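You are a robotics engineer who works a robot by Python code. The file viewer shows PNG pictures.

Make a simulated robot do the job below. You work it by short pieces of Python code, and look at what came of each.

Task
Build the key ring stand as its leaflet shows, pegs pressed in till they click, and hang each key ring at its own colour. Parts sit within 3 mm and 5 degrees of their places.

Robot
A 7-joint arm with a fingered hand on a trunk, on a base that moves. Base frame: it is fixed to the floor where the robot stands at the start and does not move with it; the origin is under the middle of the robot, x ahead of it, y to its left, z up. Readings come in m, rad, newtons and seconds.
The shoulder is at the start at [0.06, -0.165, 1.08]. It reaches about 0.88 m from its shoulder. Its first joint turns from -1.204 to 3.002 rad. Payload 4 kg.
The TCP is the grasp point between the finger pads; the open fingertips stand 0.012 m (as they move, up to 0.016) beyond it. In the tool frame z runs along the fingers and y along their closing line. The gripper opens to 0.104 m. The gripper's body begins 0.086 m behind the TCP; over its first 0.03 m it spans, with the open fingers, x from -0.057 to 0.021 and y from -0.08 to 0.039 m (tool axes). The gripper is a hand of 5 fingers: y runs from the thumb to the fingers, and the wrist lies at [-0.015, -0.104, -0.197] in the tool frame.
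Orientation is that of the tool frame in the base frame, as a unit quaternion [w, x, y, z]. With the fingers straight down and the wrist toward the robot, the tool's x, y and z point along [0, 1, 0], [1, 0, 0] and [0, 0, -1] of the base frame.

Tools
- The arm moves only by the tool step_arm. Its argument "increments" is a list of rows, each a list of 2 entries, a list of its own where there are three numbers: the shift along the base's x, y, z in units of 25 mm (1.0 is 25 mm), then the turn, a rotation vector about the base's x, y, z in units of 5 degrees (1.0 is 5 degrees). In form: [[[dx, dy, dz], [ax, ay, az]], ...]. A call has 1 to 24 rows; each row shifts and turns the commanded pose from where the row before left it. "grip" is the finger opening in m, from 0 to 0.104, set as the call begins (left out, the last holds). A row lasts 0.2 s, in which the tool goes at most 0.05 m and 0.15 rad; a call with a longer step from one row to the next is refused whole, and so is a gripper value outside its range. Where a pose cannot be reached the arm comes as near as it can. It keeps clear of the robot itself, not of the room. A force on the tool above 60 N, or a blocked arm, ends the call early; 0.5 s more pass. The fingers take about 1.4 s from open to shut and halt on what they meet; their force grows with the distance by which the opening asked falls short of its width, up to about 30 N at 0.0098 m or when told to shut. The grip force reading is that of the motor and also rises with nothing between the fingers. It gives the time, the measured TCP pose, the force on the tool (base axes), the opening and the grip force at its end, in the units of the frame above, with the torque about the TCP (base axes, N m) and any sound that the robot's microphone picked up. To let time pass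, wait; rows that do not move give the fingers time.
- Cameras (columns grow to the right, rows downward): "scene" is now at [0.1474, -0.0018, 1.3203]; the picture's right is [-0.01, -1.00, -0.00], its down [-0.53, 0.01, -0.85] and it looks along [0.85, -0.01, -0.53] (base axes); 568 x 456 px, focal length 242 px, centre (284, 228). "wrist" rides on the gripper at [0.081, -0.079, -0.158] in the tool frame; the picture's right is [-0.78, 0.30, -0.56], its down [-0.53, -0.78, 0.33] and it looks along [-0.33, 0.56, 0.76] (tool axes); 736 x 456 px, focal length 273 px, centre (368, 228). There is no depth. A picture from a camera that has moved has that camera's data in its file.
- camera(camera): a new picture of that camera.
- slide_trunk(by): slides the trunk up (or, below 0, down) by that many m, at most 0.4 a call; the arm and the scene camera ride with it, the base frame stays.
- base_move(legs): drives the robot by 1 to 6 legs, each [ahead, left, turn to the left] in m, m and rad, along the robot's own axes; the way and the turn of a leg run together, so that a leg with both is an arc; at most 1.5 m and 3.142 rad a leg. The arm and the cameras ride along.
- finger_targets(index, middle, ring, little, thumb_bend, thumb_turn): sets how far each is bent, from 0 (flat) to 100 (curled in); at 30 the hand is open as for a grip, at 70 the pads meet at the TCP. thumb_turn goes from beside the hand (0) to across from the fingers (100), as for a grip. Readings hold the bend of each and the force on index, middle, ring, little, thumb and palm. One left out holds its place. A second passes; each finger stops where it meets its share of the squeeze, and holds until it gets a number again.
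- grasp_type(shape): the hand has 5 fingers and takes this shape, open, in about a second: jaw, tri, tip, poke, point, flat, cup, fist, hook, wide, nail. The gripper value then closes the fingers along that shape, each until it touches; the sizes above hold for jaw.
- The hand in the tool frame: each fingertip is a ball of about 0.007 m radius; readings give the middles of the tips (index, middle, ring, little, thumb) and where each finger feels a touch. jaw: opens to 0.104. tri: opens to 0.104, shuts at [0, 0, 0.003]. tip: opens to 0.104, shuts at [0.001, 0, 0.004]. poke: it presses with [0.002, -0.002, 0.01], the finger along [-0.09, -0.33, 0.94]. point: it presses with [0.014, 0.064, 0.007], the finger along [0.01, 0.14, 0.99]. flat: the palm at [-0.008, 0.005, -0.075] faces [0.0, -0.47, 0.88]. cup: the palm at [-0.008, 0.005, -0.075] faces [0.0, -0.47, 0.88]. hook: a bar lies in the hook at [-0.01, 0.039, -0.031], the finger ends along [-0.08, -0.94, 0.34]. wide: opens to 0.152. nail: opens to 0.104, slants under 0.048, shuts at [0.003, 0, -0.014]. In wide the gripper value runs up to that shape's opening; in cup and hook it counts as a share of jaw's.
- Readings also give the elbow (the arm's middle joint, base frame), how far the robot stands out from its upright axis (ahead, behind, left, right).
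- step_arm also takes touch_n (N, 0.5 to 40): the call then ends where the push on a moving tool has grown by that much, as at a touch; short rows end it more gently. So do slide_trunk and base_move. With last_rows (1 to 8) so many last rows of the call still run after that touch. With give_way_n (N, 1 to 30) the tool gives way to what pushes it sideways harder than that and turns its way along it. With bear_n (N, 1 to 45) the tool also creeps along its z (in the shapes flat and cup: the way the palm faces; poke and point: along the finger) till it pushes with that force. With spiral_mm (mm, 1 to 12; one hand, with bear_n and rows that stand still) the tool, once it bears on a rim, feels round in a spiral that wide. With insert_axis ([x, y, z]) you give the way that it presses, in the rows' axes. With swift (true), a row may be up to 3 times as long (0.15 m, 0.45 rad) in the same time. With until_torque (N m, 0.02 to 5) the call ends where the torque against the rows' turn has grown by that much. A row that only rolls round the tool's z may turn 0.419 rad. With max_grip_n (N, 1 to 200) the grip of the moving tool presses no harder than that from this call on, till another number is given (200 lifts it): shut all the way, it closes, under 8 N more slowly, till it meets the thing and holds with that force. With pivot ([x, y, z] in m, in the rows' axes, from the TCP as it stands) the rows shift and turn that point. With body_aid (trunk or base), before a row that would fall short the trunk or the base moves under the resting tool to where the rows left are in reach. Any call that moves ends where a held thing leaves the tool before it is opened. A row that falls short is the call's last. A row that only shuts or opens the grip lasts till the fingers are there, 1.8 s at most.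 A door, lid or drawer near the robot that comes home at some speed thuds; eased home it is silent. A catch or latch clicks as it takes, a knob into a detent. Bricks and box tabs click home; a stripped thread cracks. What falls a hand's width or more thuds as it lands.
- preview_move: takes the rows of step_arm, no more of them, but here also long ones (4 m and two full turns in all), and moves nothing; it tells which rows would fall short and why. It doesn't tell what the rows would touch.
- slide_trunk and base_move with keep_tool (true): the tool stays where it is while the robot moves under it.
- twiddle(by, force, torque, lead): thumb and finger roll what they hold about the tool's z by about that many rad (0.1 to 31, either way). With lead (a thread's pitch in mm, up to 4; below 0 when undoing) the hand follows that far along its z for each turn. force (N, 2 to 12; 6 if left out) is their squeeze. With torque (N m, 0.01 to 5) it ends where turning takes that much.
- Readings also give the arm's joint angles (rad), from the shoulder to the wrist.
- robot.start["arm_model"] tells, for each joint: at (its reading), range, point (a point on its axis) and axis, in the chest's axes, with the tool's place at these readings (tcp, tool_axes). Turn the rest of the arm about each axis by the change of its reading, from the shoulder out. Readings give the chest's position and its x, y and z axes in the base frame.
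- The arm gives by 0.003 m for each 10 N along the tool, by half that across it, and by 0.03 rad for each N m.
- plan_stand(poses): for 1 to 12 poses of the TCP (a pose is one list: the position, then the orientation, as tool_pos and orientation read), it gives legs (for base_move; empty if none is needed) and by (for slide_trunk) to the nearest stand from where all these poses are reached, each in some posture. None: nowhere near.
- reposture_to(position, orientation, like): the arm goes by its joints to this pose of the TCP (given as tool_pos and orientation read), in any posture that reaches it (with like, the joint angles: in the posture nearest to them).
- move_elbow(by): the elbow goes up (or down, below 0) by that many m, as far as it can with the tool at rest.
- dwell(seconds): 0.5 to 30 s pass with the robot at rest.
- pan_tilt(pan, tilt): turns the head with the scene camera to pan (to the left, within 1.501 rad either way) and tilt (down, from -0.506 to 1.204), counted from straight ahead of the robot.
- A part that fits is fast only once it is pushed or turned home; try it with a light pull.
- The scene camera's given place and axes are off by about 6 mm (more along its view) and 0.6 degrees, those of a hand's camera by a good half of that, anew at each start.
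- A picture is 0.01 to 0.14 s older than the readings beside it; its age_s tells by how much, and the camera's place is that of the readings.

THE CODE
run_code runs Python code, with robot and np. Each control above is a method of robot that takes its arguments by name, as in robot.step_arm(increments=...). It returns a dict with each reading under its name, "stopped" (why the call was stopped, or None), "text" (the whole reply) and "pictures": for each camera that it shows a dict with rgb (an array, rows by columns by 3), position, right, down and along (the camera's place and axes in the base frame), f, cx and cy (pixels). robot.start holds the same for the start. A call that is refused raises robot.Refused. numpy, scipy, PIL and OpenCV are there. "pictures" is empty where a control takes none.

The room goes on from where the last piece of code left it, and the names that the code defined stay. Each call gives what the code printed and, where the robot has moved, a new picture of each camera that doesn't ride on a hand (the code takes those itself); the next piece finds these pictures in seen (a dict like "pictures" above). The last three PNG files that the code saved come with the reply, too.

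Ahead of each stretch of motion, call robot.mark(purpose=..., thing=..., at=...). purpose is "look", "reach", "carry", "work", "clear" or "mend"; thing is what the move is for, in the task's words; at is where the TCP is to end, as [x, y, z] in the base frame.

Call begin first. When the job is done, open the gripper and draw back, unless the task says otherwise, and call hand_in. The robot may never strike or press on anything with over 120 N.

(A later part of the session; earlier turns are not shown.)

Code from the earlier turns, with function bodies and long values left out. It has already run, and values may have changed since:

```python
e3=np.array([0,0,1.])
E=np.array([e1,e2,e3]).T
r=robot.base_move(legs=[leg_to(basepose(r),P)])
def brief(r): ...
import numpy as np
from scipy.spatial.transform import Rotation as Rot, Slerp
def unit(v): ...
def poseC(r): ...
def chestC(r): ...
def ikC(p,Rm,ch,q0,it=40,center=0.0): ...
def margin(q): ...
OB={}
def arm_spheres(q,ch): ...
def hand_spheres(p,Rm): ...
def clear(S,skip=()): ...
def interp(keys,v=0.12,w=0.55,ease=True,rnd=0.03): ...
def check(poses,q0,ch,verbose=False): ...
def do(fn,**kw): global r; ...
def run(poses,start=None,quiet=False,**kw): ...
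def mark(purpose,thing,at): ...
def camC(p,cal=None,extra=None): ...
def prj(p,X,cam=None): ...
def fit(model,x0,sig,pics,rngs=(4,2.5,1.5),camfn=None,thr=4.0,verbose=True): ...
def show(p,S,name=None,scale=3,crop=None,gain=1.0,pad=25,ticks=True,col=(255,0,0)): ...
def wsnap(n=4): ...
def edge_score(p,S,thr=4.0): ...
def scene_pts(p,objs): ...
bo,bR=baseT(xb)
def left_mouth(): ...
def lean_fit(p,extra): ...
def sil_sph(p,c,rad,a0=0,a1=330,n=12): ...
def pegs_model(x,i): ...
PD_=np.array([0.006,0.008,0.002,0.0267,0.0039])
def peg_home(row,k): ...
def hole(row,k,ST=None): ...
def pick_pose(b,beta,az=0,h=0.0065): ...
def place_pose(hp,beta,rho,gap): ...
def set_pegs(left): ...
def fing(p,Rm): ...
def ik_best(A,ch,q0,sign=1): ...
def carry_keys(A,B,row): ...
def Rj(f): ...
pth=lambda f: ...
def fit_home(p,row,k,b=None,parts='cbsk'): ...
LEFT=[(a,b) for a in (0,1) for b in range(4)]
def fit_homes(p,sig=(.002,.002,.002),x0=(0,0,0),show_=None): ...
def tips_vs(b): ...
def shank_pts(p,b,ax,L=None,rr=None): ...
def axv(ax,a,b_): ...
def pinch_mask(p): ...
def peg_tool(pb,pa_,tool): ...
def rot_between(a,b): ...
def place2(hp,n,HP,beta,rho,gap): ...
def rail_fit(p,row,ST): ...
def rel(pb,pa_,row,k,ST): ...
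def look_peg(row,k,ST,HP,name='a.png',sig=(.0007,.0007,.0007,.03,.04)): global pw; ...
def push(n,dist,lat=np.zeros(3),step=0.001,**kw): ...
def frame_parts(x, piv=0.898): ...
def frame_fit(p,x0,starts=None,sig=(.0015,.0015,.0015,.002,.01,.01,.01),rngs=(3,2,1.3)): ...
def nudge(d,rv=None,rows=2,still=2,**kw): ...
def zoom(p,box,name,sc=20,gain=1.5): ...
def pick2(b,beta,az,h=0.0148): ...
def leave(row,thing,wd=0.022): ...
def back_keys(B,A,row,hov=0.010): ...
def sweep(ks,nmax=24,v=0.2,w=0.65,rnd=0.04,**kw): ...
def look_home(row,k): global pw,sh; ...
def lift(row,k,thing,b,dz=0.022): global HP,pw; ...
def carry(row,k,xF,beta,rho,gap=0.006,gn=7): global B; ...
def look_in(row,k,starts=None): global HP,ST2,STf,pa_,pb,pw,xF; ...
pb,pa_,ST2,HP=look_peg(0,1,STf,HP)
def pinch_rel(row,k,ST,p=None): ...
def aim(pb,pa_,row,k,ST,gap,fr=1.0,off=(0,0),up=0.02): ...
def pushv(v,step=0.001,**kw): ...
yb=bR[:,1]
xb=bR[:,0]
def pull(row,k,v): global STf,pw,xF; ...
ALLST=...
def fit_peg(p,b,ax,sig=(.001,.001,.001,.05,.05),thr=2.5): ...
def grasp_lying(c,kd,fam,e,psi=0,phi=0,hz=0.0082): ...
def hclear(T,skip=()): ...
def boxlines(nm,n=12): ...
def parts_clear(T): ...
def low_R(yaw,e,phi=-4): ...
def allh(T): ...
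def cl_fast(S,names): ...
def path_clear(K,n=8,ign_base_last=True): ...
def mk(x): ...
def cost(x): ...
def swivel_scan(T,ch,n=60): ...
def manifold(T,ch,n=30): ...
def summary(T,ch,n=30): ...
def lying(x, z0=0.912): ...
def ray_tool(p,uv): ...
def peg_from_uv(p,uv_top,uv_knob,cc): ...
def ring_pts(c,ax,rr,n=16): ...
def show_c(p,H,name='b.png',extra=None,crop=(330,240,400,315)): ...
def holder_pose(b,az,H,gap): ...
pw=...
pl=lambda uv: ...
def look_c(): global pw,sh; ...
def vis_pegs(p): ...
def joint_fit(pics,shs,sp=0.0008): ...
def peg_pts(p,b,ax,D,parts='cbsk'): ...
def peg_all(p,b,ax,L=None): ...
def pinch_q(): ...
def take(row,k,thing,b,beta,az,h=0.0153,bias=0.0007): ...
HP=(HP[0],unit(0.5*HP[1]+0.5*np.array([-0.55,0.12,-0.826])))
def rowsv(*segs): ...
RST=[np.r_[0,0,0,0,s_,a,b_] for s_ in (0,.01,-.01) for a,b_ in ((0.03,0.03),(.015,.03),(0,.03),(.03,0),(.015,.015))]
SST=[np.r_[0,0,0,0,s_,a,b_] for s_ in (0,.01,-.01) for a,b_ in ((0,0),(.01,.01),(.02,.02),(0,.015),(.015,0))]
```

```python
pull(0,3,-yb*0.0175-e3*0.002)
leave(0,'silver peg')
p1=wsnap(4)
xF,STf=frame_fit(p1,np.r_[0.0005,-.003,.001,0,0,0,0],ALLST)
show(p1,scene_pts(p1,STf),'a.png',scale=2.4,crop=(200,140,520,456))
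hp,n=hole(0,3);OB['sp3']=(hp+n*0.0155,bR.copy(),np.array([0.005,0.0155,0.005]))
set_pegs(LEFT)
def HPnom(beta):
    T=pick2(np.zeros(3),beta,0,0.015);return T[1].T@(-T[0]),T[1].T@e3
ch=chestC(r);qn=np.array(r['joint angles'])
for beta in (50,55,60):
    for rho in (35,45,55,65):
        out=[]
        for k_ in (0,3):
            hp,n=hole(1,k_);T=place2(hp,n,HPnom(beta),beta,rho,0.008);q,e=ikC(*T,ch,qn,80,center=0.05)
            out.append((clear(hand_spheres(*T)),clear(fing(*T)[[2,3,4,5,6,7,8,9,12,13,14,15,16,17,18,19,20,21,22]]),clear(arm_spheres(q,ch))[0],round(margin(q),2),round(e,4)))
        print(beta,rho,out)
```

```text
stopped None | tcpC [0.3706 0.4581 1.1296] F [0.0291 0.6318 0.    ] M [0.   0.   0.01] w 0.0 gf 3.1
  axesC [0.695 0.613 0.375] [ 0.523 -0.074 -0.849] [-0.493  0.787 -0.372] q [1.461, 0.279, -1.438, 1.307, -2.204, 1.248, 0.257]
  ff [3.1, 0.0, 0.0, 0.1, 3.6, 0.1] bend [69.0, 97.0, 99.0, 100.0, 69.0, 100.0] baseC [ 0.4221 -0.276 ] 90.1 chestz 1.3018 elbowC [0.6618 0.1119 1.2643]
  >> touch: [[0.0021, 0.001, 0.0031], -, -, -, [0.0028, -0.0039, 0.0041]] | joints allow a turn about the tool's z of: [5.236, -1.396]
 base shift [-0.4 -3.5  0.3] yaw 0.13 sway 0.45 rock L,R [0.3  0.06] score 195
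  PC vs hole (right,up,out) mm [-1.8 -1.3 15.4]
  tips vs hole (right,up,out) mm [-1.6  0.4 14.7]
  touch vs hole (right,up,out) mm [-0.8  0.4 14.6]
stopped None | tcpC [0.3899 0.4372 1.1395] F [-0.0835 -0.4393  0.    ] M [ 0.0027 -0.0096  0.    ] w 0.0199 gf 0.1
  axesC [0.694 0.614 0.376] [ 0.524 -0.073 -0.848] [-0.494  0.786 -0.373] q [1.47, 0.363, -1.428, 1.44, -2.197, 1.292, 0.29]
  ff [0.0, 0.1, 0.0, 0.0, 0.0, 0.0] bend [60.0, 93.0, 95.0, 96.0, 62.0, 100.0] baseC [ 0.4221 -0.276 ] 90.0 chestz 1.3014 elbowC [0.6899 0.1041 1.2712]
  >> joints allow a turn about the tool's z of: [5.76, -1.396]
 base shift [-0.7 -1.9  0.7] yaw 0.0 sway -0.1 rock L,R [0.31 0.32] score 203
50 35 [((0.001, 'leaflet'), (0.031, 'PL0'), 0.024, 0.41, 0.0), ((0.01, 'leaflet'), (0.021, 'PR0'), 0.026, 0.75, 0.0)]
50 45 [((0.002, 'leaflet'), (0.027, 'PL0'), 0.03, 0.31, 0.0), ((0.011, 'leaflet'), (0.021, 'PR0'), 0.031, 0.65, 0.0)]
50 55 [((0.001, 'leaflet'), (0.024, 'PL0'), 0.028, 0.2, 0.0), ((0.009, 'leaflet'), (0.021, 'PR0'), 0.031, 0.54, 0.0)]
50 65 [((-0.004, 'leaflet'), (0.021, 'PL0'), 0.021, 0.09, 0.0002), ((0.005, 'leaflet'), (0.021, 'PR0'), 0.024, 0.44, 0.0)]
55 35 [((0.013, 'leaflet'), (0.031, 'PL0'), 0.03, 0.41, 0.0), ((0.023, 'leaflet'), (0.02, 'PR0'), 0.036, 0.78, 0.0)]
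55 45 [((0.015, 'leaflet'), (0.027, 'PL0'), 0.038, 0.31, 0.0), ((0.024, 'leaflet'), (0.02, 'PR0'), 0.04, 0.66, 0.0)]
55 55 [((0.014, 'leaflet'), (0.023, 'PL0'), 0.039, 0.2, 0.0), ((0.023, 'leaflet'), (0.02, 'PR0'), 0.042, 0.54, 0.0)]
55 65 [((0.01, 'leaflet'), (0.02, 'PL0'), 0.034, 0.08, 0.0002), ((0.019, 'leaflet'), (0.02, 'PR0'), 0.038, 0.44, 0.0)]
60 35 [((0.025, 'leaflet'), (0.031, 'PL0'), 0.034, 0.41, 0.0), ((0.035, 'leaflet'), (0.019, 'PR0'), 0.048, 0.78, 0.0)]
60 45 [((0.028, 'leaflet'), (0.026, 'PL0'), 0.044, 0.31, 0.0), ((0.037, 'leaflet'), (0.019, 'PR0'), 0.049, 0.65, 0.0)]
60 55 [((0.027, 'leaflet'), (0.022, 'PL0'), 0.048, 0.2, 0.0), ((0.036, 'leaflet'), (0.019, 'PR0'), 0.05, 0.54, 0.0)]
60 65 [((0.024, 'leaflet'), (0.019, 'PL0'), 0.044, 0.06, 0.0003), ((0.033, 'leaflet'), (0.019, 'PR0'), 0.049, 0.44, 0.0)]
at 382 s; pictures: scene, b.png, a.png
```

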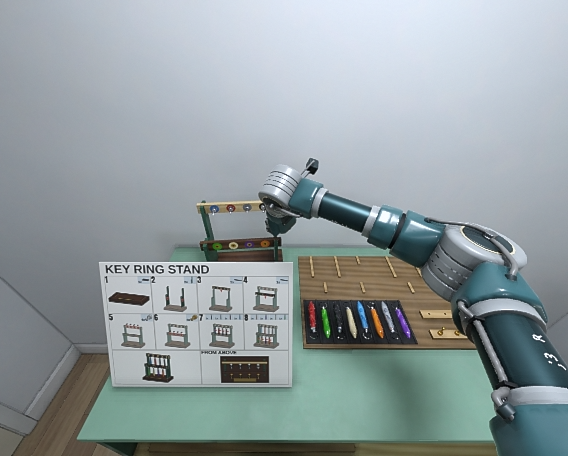

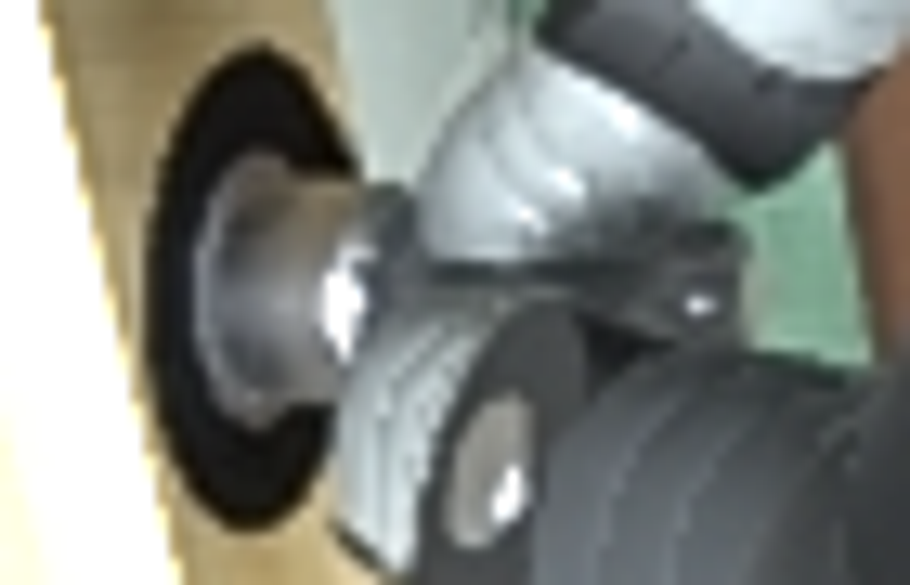

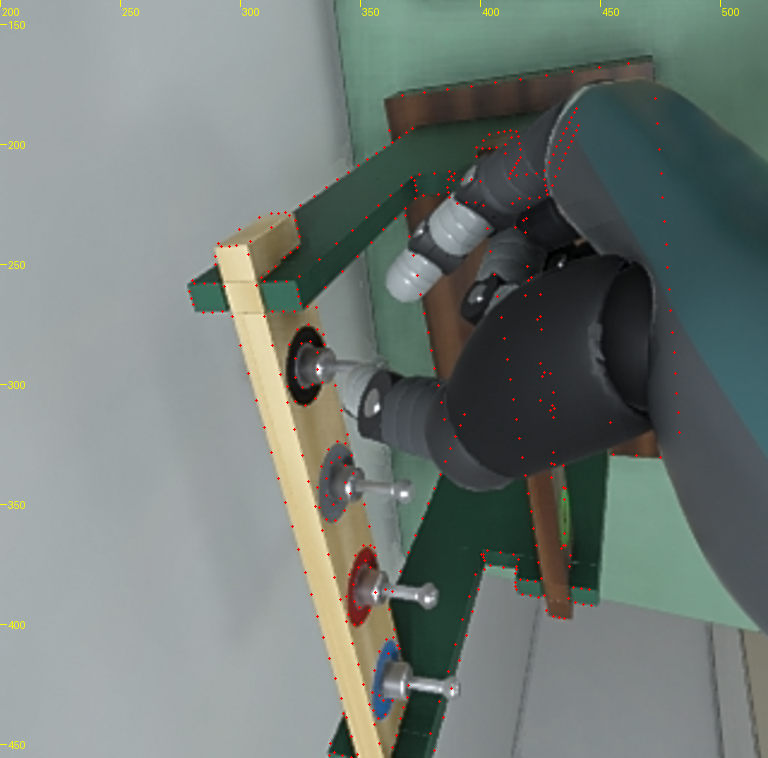

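```python
BB,RHO=58,40
def carry_keys(A,B,row):
    sl=Slerp([0,1],Rot.from_matrix([A[1],B[1]]));f=lambda t: sl(t).as_matrix()
    if row==0: return [(A[0]+[0,0,0.03],A[1]),(np.array([A[0][0]-0.12,0.30,1.04]),f(0.3)),(np.array([0.55,0.42,1.16]),f(0.85)),(B[0]+[0.04,-0.02,0.02],B[1]),B]
    return [(A[0]+[0,0,0.03],A[1]),(np.array([A[0][0]-0.10,0.27,1.02]),f(0.35)),(np.array([0.58,0.385,1.10]),f(0.95)),(np.array([0.44,0.385,1.095]),B[1]),(B[0]+[0.022,-0.004,0.035],B[1]),B]
ch=chestC(r);qn=np.array(r['joint angles'])
for az in (60,75,90):
  for k_ in (0,3):
    set_pegs([a for a in LEFT if a[1]>k_])
    A=pick2(peg_home(1,k_),BB,az,0.0153);hp,n=hole(1,k_);B=place2(hp,n,HPnom(BB),BB,RHO,0.006)
    K=[poseC(r),(np.array([0.55,0.40,1.14]),Slerp([0,1],Rot.from_matrix([poseC(r)[1],A[1]]))(0.15).as_matrix()),(np.array([A[0][0]-0.10,0.27,1.02]),Slerp([0,1],Rot.from_matrix([poseC(r)[1],A[1]]))(0.7).as_matrix()),(A[0]+[0,0,0.04],A[1]),A]
    print(az,k_,parts_clear(A));q=check(interp(K,0.2,0.7),qn,ch)
    ps=interp([A]+carry_keys(A,B,1),0.24,0.72,rnd=0.04);q=check(ps,q,ch);print('   fingers',min(clear(fing(*T)) for T in ps[2:]))
```

```text
60 0 {'wrist': (0.073, 'counter'), 'body': (0.04, 'tray'), 'cam': (0.017, 'counter'), 'idx': (0.017, 'tray'), 'thumb': (0.011, 'tray'), 'curl': (0.033, 'tray')}
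check: n 23 arm (0.091, 'counter', 22) hand (0.017, 'counter', 22) ikerr 0.0002 jmargin 0.31 q end [-0.58  1.19 -0.01  1.75 -2.25 -0.18  2.23] elbow [ 0.904 -0.269  1.184]
check: n 30 arm (0.105, 'counter', 0) hand (0.023, 'leaflet', 29) ikerr 0.5074 jmargin 0.01 q end [ 2.19 -0.39 -2.56  1.17 -2.85 -0.6   2.41] elbow [0.448 0.046 1.468]
   fingers (0.013, 'PL0')
60 3 {'wrist': (0.073, 'counter'), 'body': (0.04, 'tray'), 'cam': (0.017, 'counter'), 'idx': (0.017, 'tray'), 'thumb': (0.011, 'tray'), 'curl': (0.033, 'tray')}
check: n 23 arm (0.091, 'counter', 22) hand (0.017, 'counter', 22) ikerr 0.0 jmargin 0.66 q end [ 0.41  1.49 -1.3   1.3   0.91  0.68 -0.55] elbow [ 0.926 -0.192  1.26 ]
check: n 27 arm (0.043, 'leaflet', 26) hand (0.031, 'counter', 0) ikerr 0.0 jmargin 0.6 q end [ 1.34  0.34 -1.43  1.36 -2.04  1.33 -0.14] elbow [0.681 0.104 1.229]
   fingers (0.015, 'PR0')
75 0 {'wrist': (0.073, 'counter'), 'body': (0.044, 'tray'), 'cam': (0.017, 'counter'), 'idx': (0.017, 'tray'), 'thumb': (0.011, 'tray'), 'curl': (0.033, 'tray')}
check: n 22 arm (0.091, 'counter', 21) hand (0.017, 'counter', 21) ikerr 0.0 jmargin 0.62 q end [ 0.17  1.49 -1.01  1.58  0.76  0.58 -0.64] elbow [ 0.926 -0.198  1.257]
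check: n 29 arm (0.032, 'leaflet', 28) hand (0.023, 'leaflet', 28) ikerr 0.0 jmargin 0.36 q end [ 1.35 -0.05 -1.43  1.06 -2.1   1.36 -0.05] elbow [0.553 0.115 1.228]
   fingers (0.013, 'PL0')
75 3 {'wrist': (0.073, 'counter'), 'body': (0.045, 'tray'), 'cam': (0.017, 'counter'), 'idx': (0.017, 'tray'), 'thumb': (0.011, 'tray'), 'curl': (0.033, 'tray')}
check: n 22 arm (0.091, 'counter', 21) hand (0.017, 'counter', 21) ikerr 0.0 jmargin 0.67 q end [ 0.41  1.4  -1.23  1.03  0.44  0.95 -0.23] elbow [ 0.92  -0.179  1.234]
check: n 26 arm (0.044, 'leaflet', 25) hand (0.031, 'counter', 0) ikerr 0.0 jmargin 0.61 q end [ 1.35  0.34 -1.44  1.36 -2.03  1.33 -0.13] elbow [0.682 0.104 1.232]
   fingers (0.015, 'PR0')
90 0 {'wrist': (0.073, 'counter'), 'body': (0.048, 'tray'), 'cam': (0.017, 'counter'), 'idx': (0.017, 'tray'), 'thumb': (0.005, 'peg11'), 'curl': (0.033, 'tray')}
check: n 22 arm (0.091, 'counter', 21) hand (0.017, 'counter', 21) ikerr 0.0 jmargin 0.68 q end [ 0.35  1.43 -1.12  1.37  0.28  0.83 -0.28] elbow [ 0.922 -0.185  1.242]
check: n 28 arm (0.034, 'leaflet', 27) hand (0.023, 'leaflet', 27) ikerr 0.0 jmargin 0.36 q end [ 1.36 -0.04 -1.45  1.06 -2.07  1.35 -0.05] elbow [0.553 0.116 1.233]
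   fingers (0.013, 'PL0')
90 3 {'wrist': (0.073, 'counter'), 'body': (0.049, 'tray'), 'cam': (0.017, 'counter'), 'idx': (0.017, 'tray'), 'thumb': (0.011, 'tray'), 'curl': (0.033, 'tray')}
check: n 22 arm (0.094, 'counter', 21) hand (0.017, 'counter', 21) ikerr 0.0 jmargin 0.58 q end [ 0.52  1.22 -1.13  0.61  0.04  1.36 -0.07] elbow [ 0.901 -0.142  1.188]
check: n 25 arm (0.044, 'leaflet', 24) hand (0.03, 'counter', 0) ikerr 0.0 jmargin 0.61 q end [ 1.36  0.34 -1.46  1.36 -2.02  1.32 -0.13] elbow [0.682 0.105 1.234]
   fingers (0.015, 'PR0')
at 382 s; pictures: none, as the robot has not moved
```

```python
AZ=[78,76,73,70]
A=pick2(peg_home(1,0)+[-0.001,0.0005,0.001],BB,AZ[0],0.0153);sl=Slerp([0,1],Rot.from_matrix([poseC(r)[1],A[1]]))
set_pegs([a for a in LEFT if a!=(1,0)])
mark('reach','brass peg',A[0])
ps=sweep([(np.array([0.55,0.40,1.14]),sl(0.15).as_matrix()),(np.array([A[0][0]-0.08,0.26,1.02]),sl(0.75).as_matrix()),(A[0]+[0,0,0.045],A[1]),(A[0]+[0,0,0.010],A[1])])
run(ps,grip=0.022)
sh=np.array([-0.001,0.0005,0.001])
b=look_home(1,0)
show(pw,np.concatenate([peg_pts(pw,peg_home(*a)+sh,e3,PD_) for a in LEFT]),'b.png',scale=2.5,crop=(230,170,520,456),gain=1.4)
```

```text
check: n 24 arm (0.101, 'leaflet', 0) hand (0.028, 'counter', 23) ikerr 0.0 jmargin 0.64 q end [ 0.33  1.51 -1.17  1.57  0.67  0.62 -0.56] elbow [ 0.927 -0.196  1.266]
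stopped None | tcpC [0.8478 0.2025 0.9269] F [ 0.0545 -0.1924  0.6   ] M [-0.0015 -0.0316 -0.02  ] w 0.0199 gf 0.1
  axesC [-0.23  -0.494 -0.838] [-0.966  0.219  0.137] [ 0.116  0.841 -0.528] q [0.3, 1.508, -1.126, 1.578, 0.663, 0.6, -0.553]
  ff [0.0, 0.1, 0.1, 0.0, 0.0, 0.1] bend [60.0, 93.0, 95.0, 96.0, 62.0, 100.0] baseC [ 0.4221 -0.276 ] 90.1 chestz 1.3026 elbowC [ 0.9275 -0.1986  1.2698]
  >> joints allow a turn about the tool's z of: [2.967, -2.618]
 pegs shift [-1.6  2.6  1.7] sd [0.1 0.3 0.1] score 58 of 99
 tips (along closing, across, height) mm [[18.0, -2.0, 29.7], [-18.8, 0.3, 25.0]]
at 387 s; pictures: scene, a.png, b.png
```

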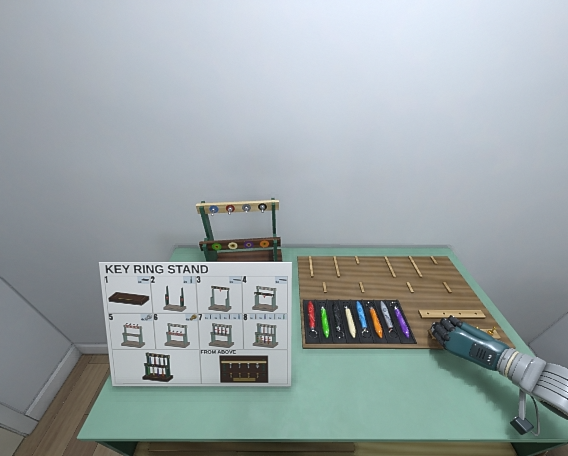

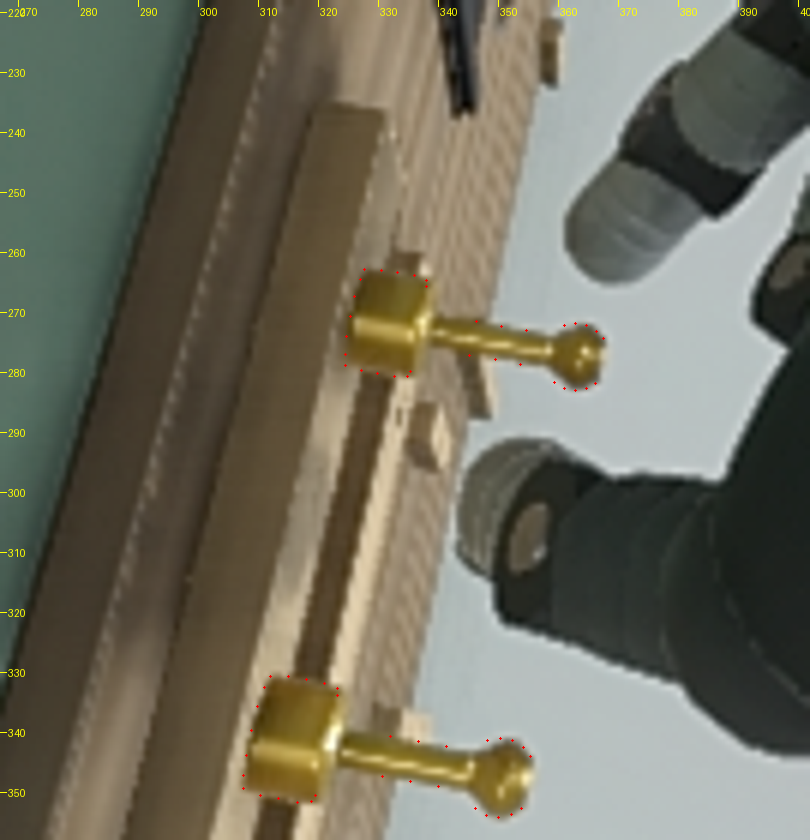

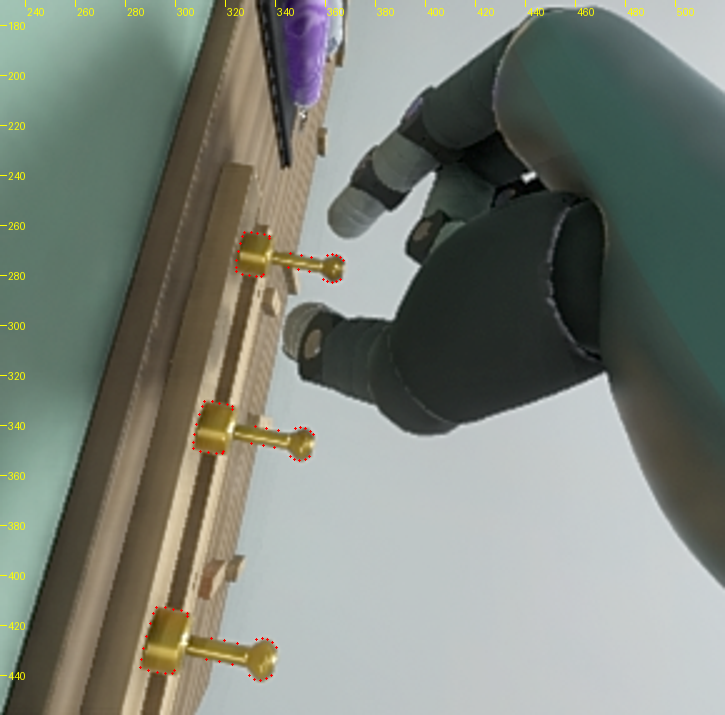

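```python
def pinch_q():
    T=np.array(r['fingertips']);d=np.linalg.norm(T[0]-T[4]);t=r.get('touch');m=(T[0]+T[4])/2
    s=f'pinch: tips {d*1000:.1f} mm apart, mid {(m*1000).round(1)}'
    if t and t[0] is not None and t[4] is not None:
        tm=(np.array(t[0])+np.array(t[4]))/2;be=np.radians(BB);s+=f', touch mid {(tm*1000).round(1)}, stem to near side {((tm-m)@[np.cos(be),0,-np.sin(be)])*1000:.1f}'
    print(s);return d
b,ok=take(1,0,'brass peg',b,BB,AZ[0],h=0.0155,bias=0.0003);print(ok)
```

```text
pegs shift [-3.5  1.9 -0.1] sd [0.1 0.3 0.1] score 53 of 99
 tips (along closing, across, height) mm [[18.8, -1.3, 18.8], [-18.0, 1.0, 13.9]]
 residual [ 0.1  0.6 -0.6]
stopped None | tcpC [0.8469 0.203  0.9161] F [-0.9186  0.6754  0.4   ] M [-0.0082  0.0289 -0.02  ] w 0.0002 gf 3.2
  axesC [-0.232 -0.487 -0.842] [-0.966  0.218  0.14 ] [ 0.115  0.846 -0.521] q [0.291, 1.477, -1.126, 1.545, 0.665, 0.616, -0.572]
  ff [5.1, 0.0, 0.0, 0.0, 4.4, 0.0] bend [68.0, 97.0, 99.0, 100.0, 70.0, 100.0] baseC [ 0.4221 -0.276 ] 90.0 chestz 1.3026 elbowC [ 0.9217 -0.1956  1.2569]
  >> mean force: [-0.01, 0.49, 1.19] | touch: [[0.003, -0.0001, 0.0028], -, -, -, [0.0015, -0.0041, 0.0022]] | joints allow a turn about the tool's z of: [6.283, -2.618]
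 pegs shift [-1.3  1.5  1. ] sd [0.1 0.5 0.1] score 38 of 99
 tips (along closing, across, height) mm [[6.3, -1.0, 16.4], [-8.0, -1.5, 17.9]]
pinch: tips 14.3 mm apart, mid [ 0.5 -2.3  3.5], touch mid [ 2.3 -2.1  2.5], stem to near side 1.8
False
at 391 s; pictures: scene, a.png, b.png
```

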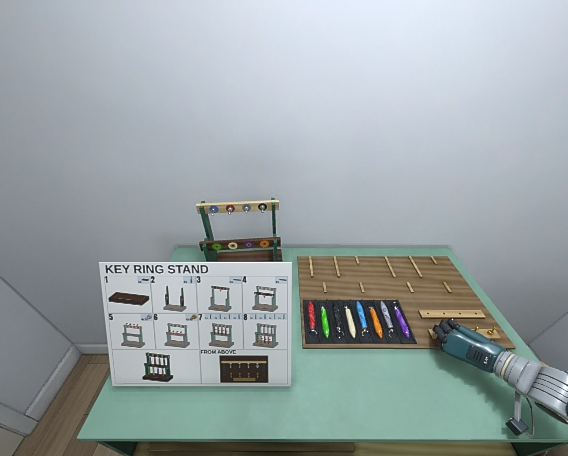

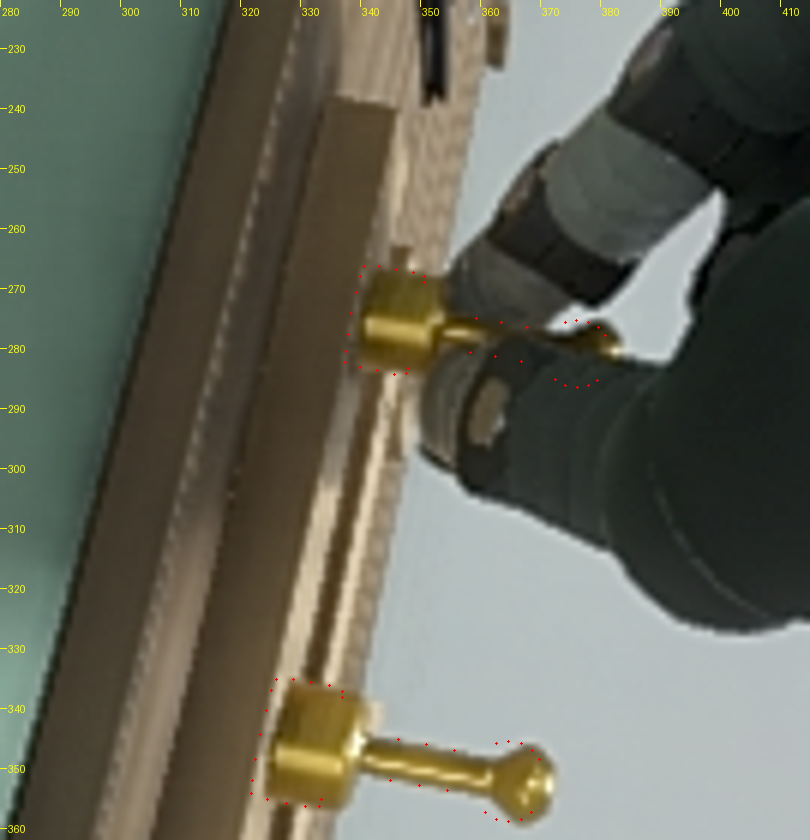

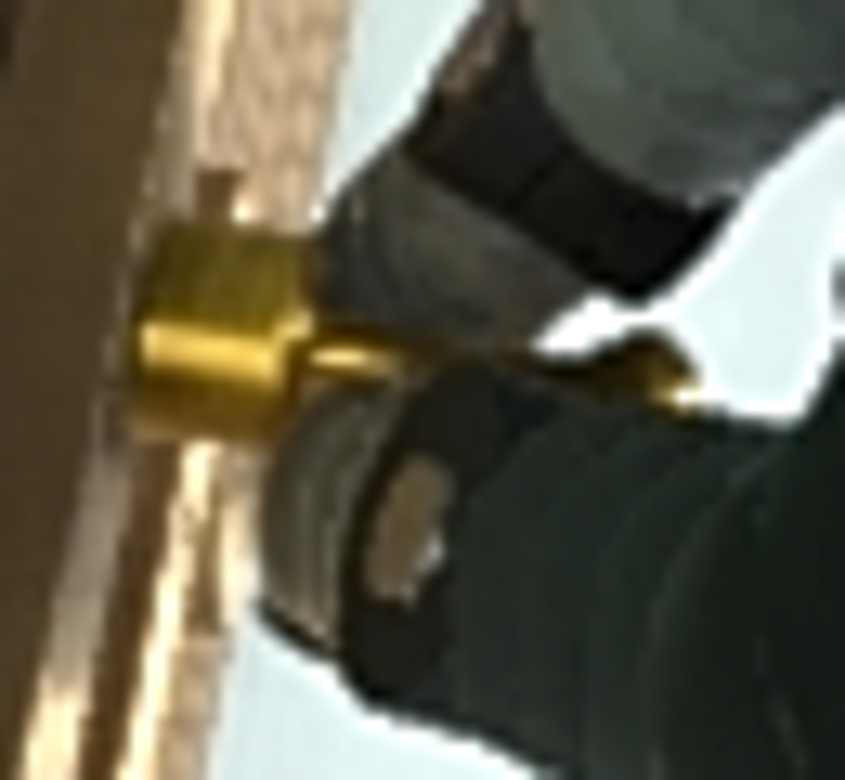

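```python
def fit_homes(p,sig=(.002,.002,.002),x0=(0,0,0),show_=None):
    L=[a for a in LEFT if 5<prj(p,peg_home(*a))[0][1]<445 and 5<prj(p,peg_home(*a))[0][0]<600]
    q=dict(p);q['mask']=pinch_mask(p) if np.linalg.norm(p['tips'][0]-p['tips'][4])<0.02 else p['mask']*0
    md=lambda x,i:np.concatenate([peg_pts(p,peg_home(*a)+x,e3,PD_) for a in L]);o,M=camC(p);c=[]
    x0=np.array(x0)
    for a in np.arange(-3,3.1,0.75):
        for b_ in np.arange(-3,3.1,0.75):
            x=x0+(M[:,0]*a+M[:,1]*b_)*0.001;c.append((edge_score(q,md(x,0),2.5),tuple(x)))
    c.sort(reverse=True);best=None
    for s0,xs in c[:5]:
        x,sd=fit(md,np.array(xs),sig,[q],rngs=(1.8,1.4,1.2),thr=2.5,verbose=False);s_=edge_score(q,md(x,0),2.5)
        if best is None or s_>best[0]: best=(s_,x,sd)
    print(' pegs shift',(best[1]*1000).round(1),'sd',(best[2]*1000).round(1),'score',round(best[0]),'of',len(md(best[1],0)));return best[1],md(best[1],0)
sh=np.array([-0.002,0.002,0.001]);b=look_home(1,0)
```

```text
pegs shift [-1.3  1.6  2.4] sd [0.1 0.4 0.1] score 45 of 99
 tips (along closing, across, height) mm [[6.3, -0.8, 14.9], [-7.9, -1.3, 16.4]]
at 391 s; pictures: a.png
```

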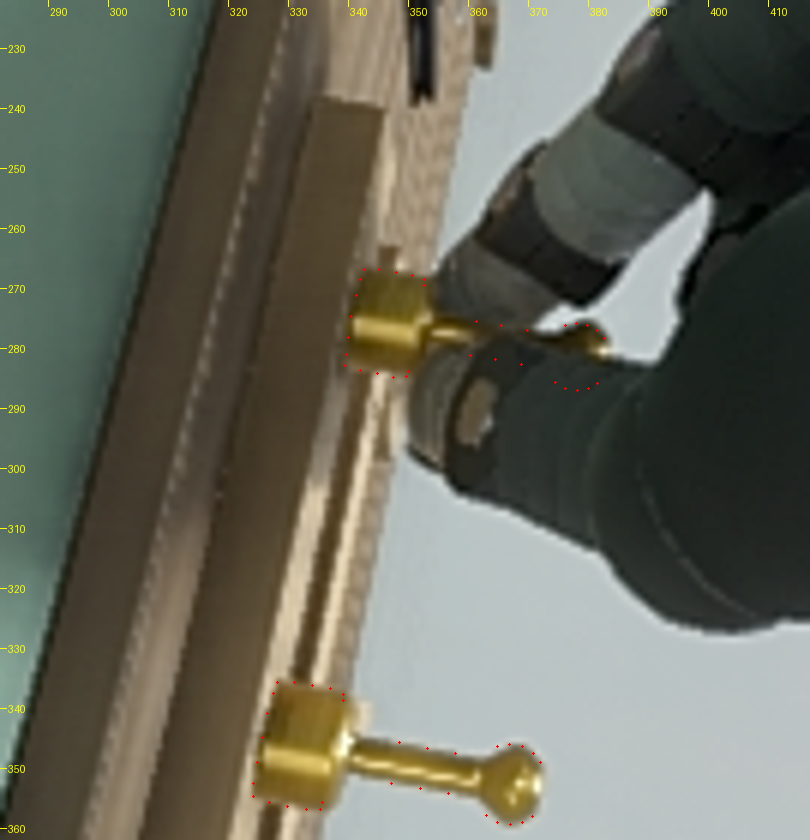

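```python
lift(1,0,'brass peg',b,dz=0.014);pinch_q()
```

```text
stopped None | tcpC [0.848  0.2024 0.9289] F [ 0.6318 -0.0291  0.1   ] M [-0.0289 -0.0082 -0.02  ] w 0.0002 gf 2.9
  axesC [-0.234 -0.486 -0.842] [-0.965  0.22   0.141] [ 0.116  0.846 -0.521] q [0.295, 1.51, -1.119, 1.578, 0.67, 0.606, -0.56]
  ff [3.8, 0.0, 0.0, 0.0, 3.9, 0.0] bend [69.0, 97.0, 99.0, 100.0, 70.0, 100.0] baseC [ 0.4221 -0.276 ] 90.0 chestz 1.3026 elbowC [ 0.9281 -0.1986  1.2681]
  >> touch: [[0.0034, -0.0005, 0.001], -, -, -, [0.0018, -0.0042, 0.0013]] | joints allow a turn about the tool's z of: [2.967, -2.618]
 peg change [-0.6 -0.3 -0.7] [1.2 2.1] score 18.8
 in hand (array([ 0.0152, -0.0033,  0.0109]), array([-0.8356,  0.1029, -0.5396])) tips [[0.0025, 0.0034, 0.0031], [-0.0001, -0.0093, 0.003]]
pinch: tips 13.0 mm apart, mid [ 1.2 -2.9  3. ], touch mid [ 2.6 -2.3  1.2], stem to near side 2.4
at 392 s; pictures: scene, a.png
```

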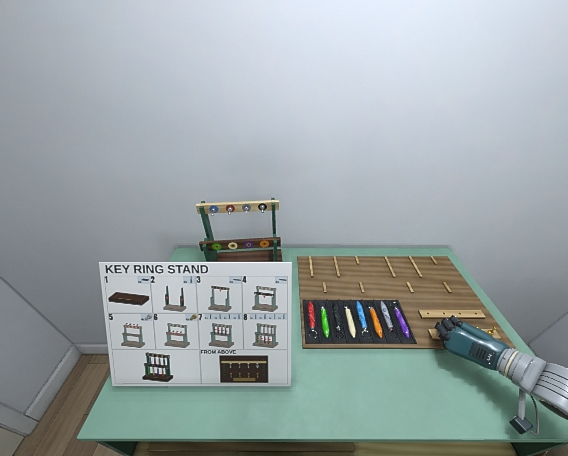

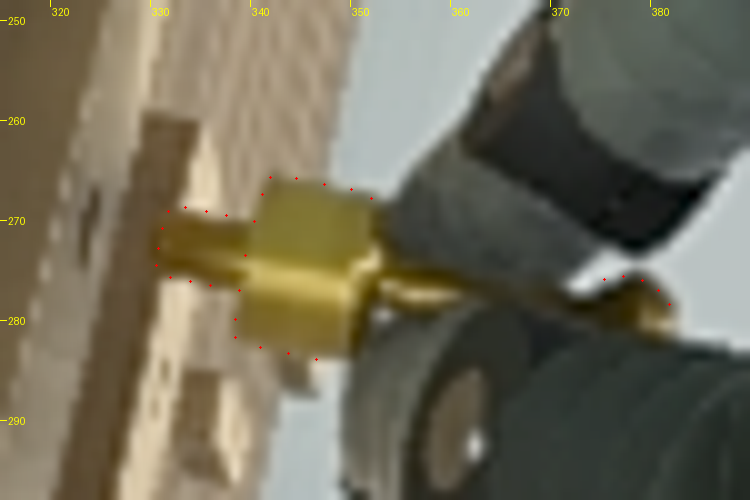

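```python
sh,S=fit_homes(pw,x0=sh);h0=peg_home(1,0)+sh
Lt=np.array([0.53,0,-0.85]);o_t,u_t=ray_tool(pw,prj(pw,pw['tool'][0]+pw['tool'][1]@HP[0])[0])
Hc=(HP[0]+u_t*(0.0009/(u_t@Lt)),HP[1])
tip=pw['tool'][0]+pw['tool'][1]@(Hc[0]-Hc[1]*0.0068);e_=tip-h0;print('tip vs hole',(e_*1000).round(1),pw['tool'][1]@Hc[1])
mark('mend','brass peg',poseC(r)[0]-[0,0,0.013])
do('step_arm',increments=rowsv((np.r_[-e_[:2],-(e_[2]-0.0015)],3),(np.array([0,0,-0.0085]),6)),touch_n=2.5);brief(r)
pw=wsnap(4);pinch_q();zoom(pw,(320,250,395,300),'b.png',12,1.4)
```

```text
pegs shift [-0.5  2.3  1.4] sd [0.1 0.5 0.1] score 40 of 66
tip vs hole [-0.1 -1.9  5.5] [ 0.0318 -0.0288  0.9991]
stopped stopped in row 8: the force on the tool changed by as much as was asked; the commanded pose now lies on the row's line, as far along as the tool got | tcpC [0.8462 0.2047 0.9224] F [-0.1779  0.2614  0.9   ] M [ 0.0192  0.0054 -0.01  ] w 0.0002 gf 3.5
  axesC [-0.232 -0.487 -0.842] [-0.966  0.218  0.14 ] [ 0.115  0.846 -0.521] q [0.295, 1.489, -1.119, 1.56, 0.661, 0.607, -0.56]
  ff [3.4, 0.0, 0.0, 0.1, 4.0, 0.0] bend [70.0, 97.0, 99.0, 100.0, 70.0, 100.0] baseC [ 0.4221 -0.276 ] 90.0 chestz 1.3026 elbowC [ 0.9258 -0.1981  1.2589]
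  >> touch: [[0.0025, 0.0002, -0.0025], -, -, -, [0.0027, -0.0033, -0.001]] | joints allow a turn about the tool's z of: [6.283, -2.618] | stopped in row 8: the force on the tool changed by as much as was asked; the commanded pose now lies on the row's line, as far along as the tool got
pinch: tips 11.2 mm apart, mid [ 0.9 -2.2  3.6], touch mid [ 2.6 -1.6 -1.8], stem to near side 5.4
at 394 s; pictures: scene, b.png
```

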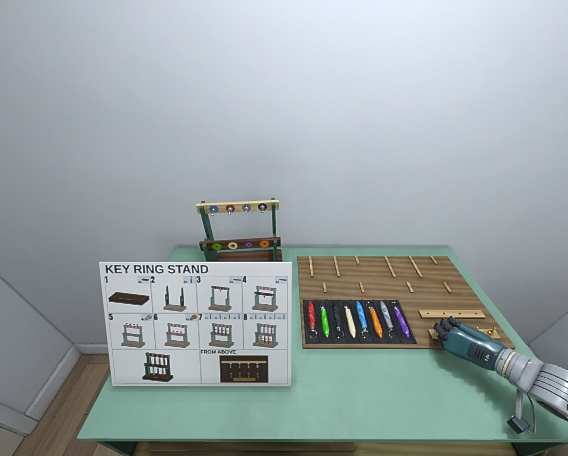

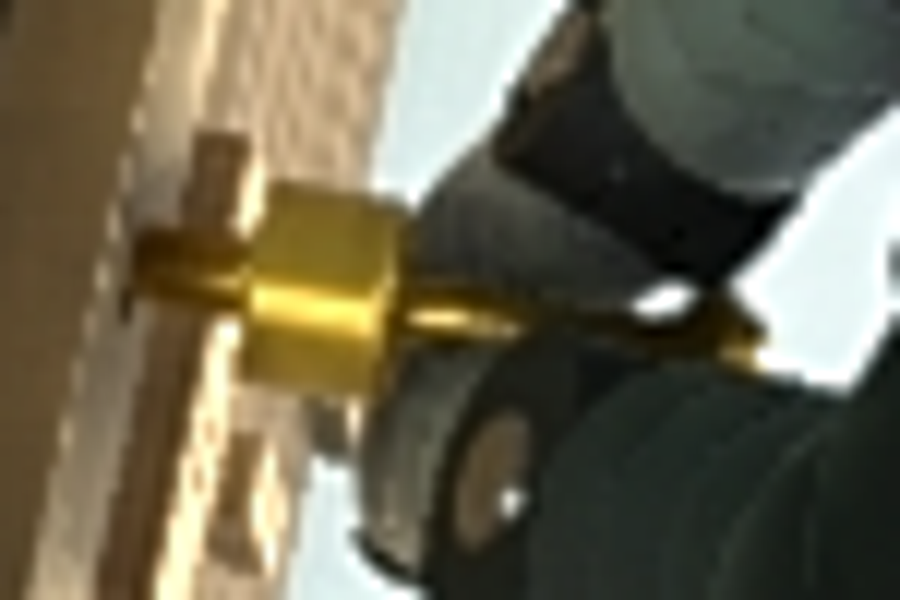

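```python
pw=wsnap(10)
sh,S=fit_homes(pw,x0=sh);h0=peg_home(1,0)+sh
for L_ in (0.002,0.004,0.006):
    b_=HP[0]+u_t*((L_+0.001)/(u_t@Lt))
    (pb,pa_),S1=fit_peg(pw,pw['tool'][0]+pw['tool'][1]@b_,pw['tool'][1]@HP[1],sig=(.002,.002,.002,.06,.05))
    H_=peg_tool(pb,pa_,pw['tool']);print(L_,'tip vs hole',((pb-pa_*0.0068-h0)*1000).round(1),'L of stem',round((H_[0]+H_[1]*0.015)@Lt*1000,1),pa_.round(3))
show(pw,np.concatenate([S1,ring_pts(h0,e3,0.003,12)]),'a.png',scale=14,crop=(322,256,390,292),gain=1.5)
```

```text
pegs shift [-1.9  1.7  0.6] sd [0.1 0.5 0.1] score 38 of 66
 peg change [-0.4  0.2  0.1] [-2.6 -2.8] score 17.2
0.002 tip vs hole [-0.5 -2.4 -0.1] L of stem 1.2 [-0.007  0.028  1.   ]
 peg change [-0.4 -0.2  0.4] [-0.9 -0.6] score 17.5
0.004 tip vs hole [-0.1 -4.8  0.4] L of stem 4.1 [ 0.023 -0.01   1.   ]
 peg change [-0.4  0.3  0.3] [-1.3 -0.8] score 17.8
0.006 tip vs hole [ 0.2 -6.4  0.5] L of stem 5.5 [ 0.022 -0.003  1.   ]
at 394 s; pictures: a.png
```

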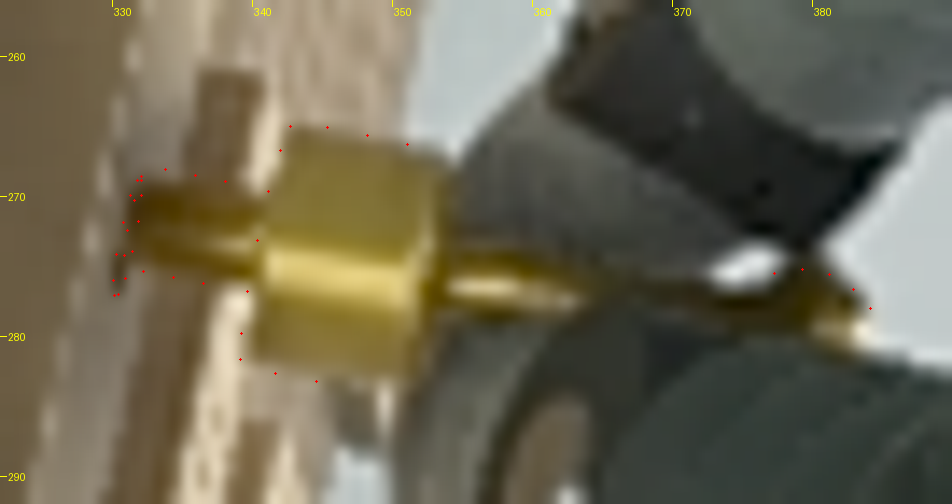

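```python
do('step_arm',increments=rowsv((np.array([0,0.0015,0.0013]),1),(np.array([0.0001,0.0033,0]),1),(np.array([0,0,-0.0075]),3)),touch_n=2,max_grip_n=1.5);brief(r)
pw=wsnap(6);pinch_q();zoom(pw,(310,240,400,310),'b.png',10,1.4)
```

```text
stopped None | tcpC [0.8459 0.2083 0.9148] F [0.0563 0.5356 0.    ] M [ 0.0192  0.0054 -0.01  ] w 0.0002 gf 1.5
  axesC [-0.232 -0.487 -0.842] [-0.966  0.218  0.14 ] [ 0.115  0.846 -0.521] q [0.298, 1.464, -1.117, 1.532, 0.639, 0.607, -0.548]
  ff [2.7, 0.0, 0.1, 0.1, 2.7, 0.0] bend [70.0, 95.0, 98.0, 98.0, 70.0, 100.0] baseC [ 0.4221 -0.276 ] 90.1 chestz 1.3026 elbowC [ 0.9248 -0.1929  1.2521]
  >> touch: [[0.0024, -0.0011, -0.0019], -, -, -, [0.0019, -0.0048, -0.0021]] | joints allow a turn about the tool's z of: [6.283, -2.618]
pinch: tips 13.2 mm apart, mid [ 0.5 -3.2  3.4], touch mid [ 2.2 -2.9 -2. ], stem to near side 5.5
at 396 s; pictures: scene, b.png
```

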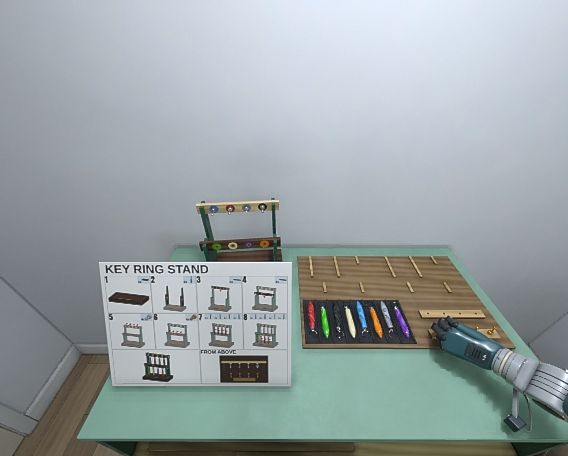

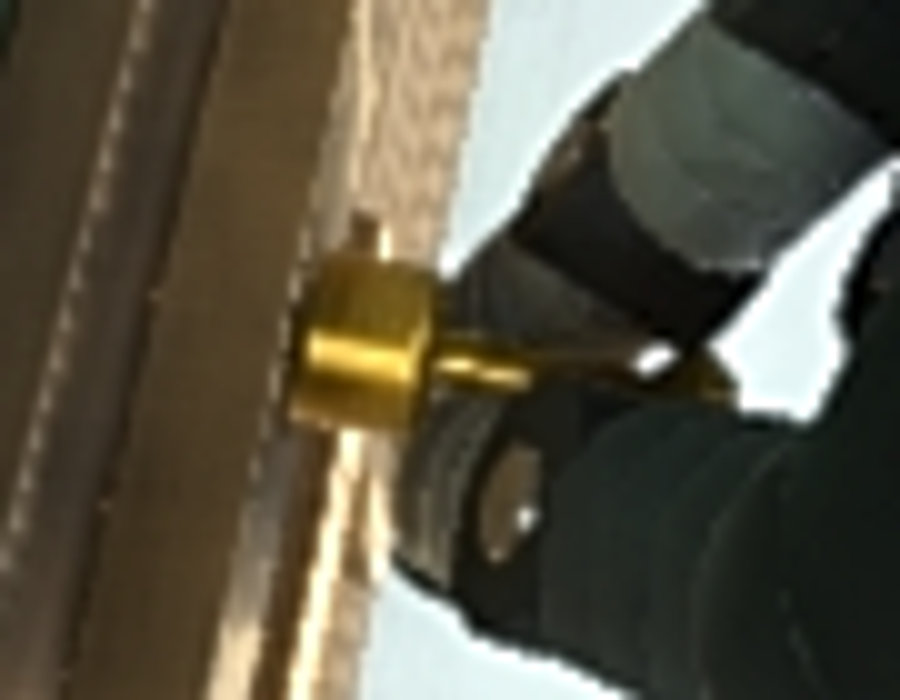

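```python
LEFT.insert(0,(1,0))
sh,S=fit_homes(pw,x0=sh);b=peg_home(1,0)+sh;tips_vs(b)
def tgt_b(b,az,h=0.015,bias=-0.0011):
    T=pick2(b,BB,az,h);y=T[1][:,1]*[1,1,0];return T[0]-unit(np.cross(e3,y))*bias,T[1]
T=tgt_b(b,AZ[0]);t0=pw['tool'];print((T[0]-t0[0])*1000)
mark('mend','brass peg',T[0])
run([(t0[0],t0[1])]+[(t0[0]+(T[0]-t0[0])*t,t0[1]) for t in (0.15,0.6,1,1)],start=t0,grip=0.022,max_grip_n=6)
b=look_home(1,0);d_=tgt_b(b,AZ[0])[0]-pw['tool'][0];print(' residual',(d_*1000).round(1))
```

```text
pegs shift [-1.1  1.3  0.1] sd [0.1 0.3 0.1] score 46 of 99
 tips (along closing, across, height) mm [[6.4, -5.8, 15.5], [-6.8, -6.0, 15.9]]
[ 0.3733 -7.4582 -1.0854]
stopped None | tcpC [0.8474 0.2017 0.9149] F [-0.3323 -1.0294  0.2   ] M [-0.0329  0.0427 -0.03  ] w 0.0244 gf 0.1
  axesC [-0.232 -0.487 -0.842] [-0.966  0.218  0.14 ] [ 0.115  0.846 -0.521] q [0.283, 1.477, -1.119, 1.543, 0.663, 0.62, -0.571]
  ff [0.0, 0.0, 0.1, 0.1, 0.0, 0.1] bend [61.0, 93.0, 95.0, 96.0, 60.0, 100.0] baseC [ 0.4221 -0.276 ] 90.1 chestz 1.3026 elbowC [ 0.9243 -0.1951  1.2592]
  >> joints allow a turn about the tool's z of: [6.283, -2.618]
 pegs shift [-1.6  0.3  2.9] sd [0.1 0.3 0.1] score 48 of 99
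 tips (along closing, across, height) mm [[18.5, -1.3, 17.4], [-20.2, -0.9, 14.2]]
 residual [-1.2 -1.5 -0.5]
at 398 s; pictures: scene, a.png
```

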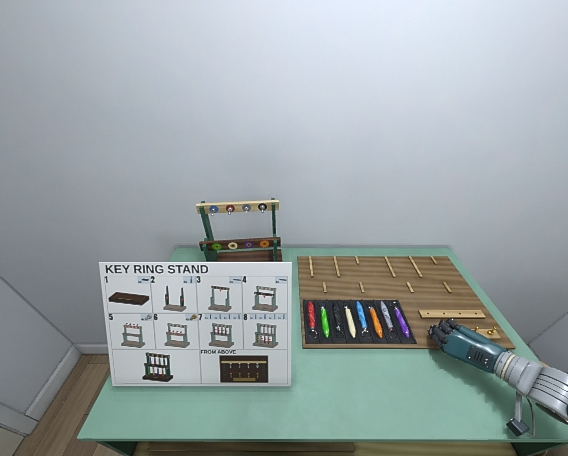

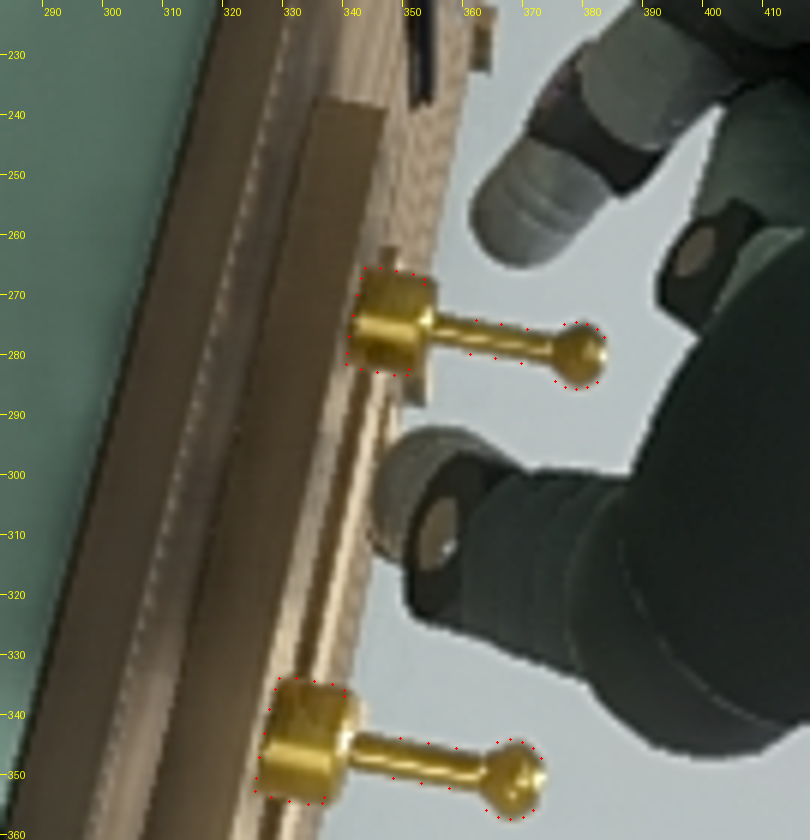

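```python
nudge(np.array([-0.0009,-0.0013,-0.0003]),rows=1,still=5,grip=0,max_grip_n=5)
b=look_home(1,0);pinch_q();zoom(pw,(330,250,395,310),'b.png',13,1.4)
```

```text
stopped None | tcpC [0.8439 0.201  0.9158] F [-1.6339  0.2651  2.6   ] M [-0.0274  0.0234  0.01  ] w 0.0 gf 3.6
  axesC [-0.231 -0.485 -0.843] [-0.967  0.213  0.142] [ 0.111  0.848 -0.518] q [0.278, 1.478, -1.119, 1.55, 0.672, 0.62, -0.581]
  ff [5.2, 0.1, 0.0, 0.1, 2.9, 0.0] bend [69.0, 95.0, 97.0, 98.0, 67.0, 100.0] baseC [ 0.4221 -0.276 ] 90.1 chestz 1.3027 elbowC [ 0.9243 -0.1951  1.2592]
  >> mean force: [-0.4, -0.08, 0.62] | touch: [[0.0031, -0.0016, 0.006], -, -, -, [0.0007, -0.0065, 0.005]] | joints allow a turn about the tool's z of: [6.283, -0.698]
 pegs shift [-0.7  2.   0.4] sd [0.1 0.5 0.1] score 41 of 99
 tips (along closing, across, height) mm [[4.9, 2.3, 14.1], [-9.2, 1.8, 14.4]]
pinch: tips 14.1 mm apart, mid [ 1.6 -4.2  3.8], touch mid [ 1.9 -4.   5.5], stem to near side -1.4
at 400 s; pictures: scene, a.png, b.png
```

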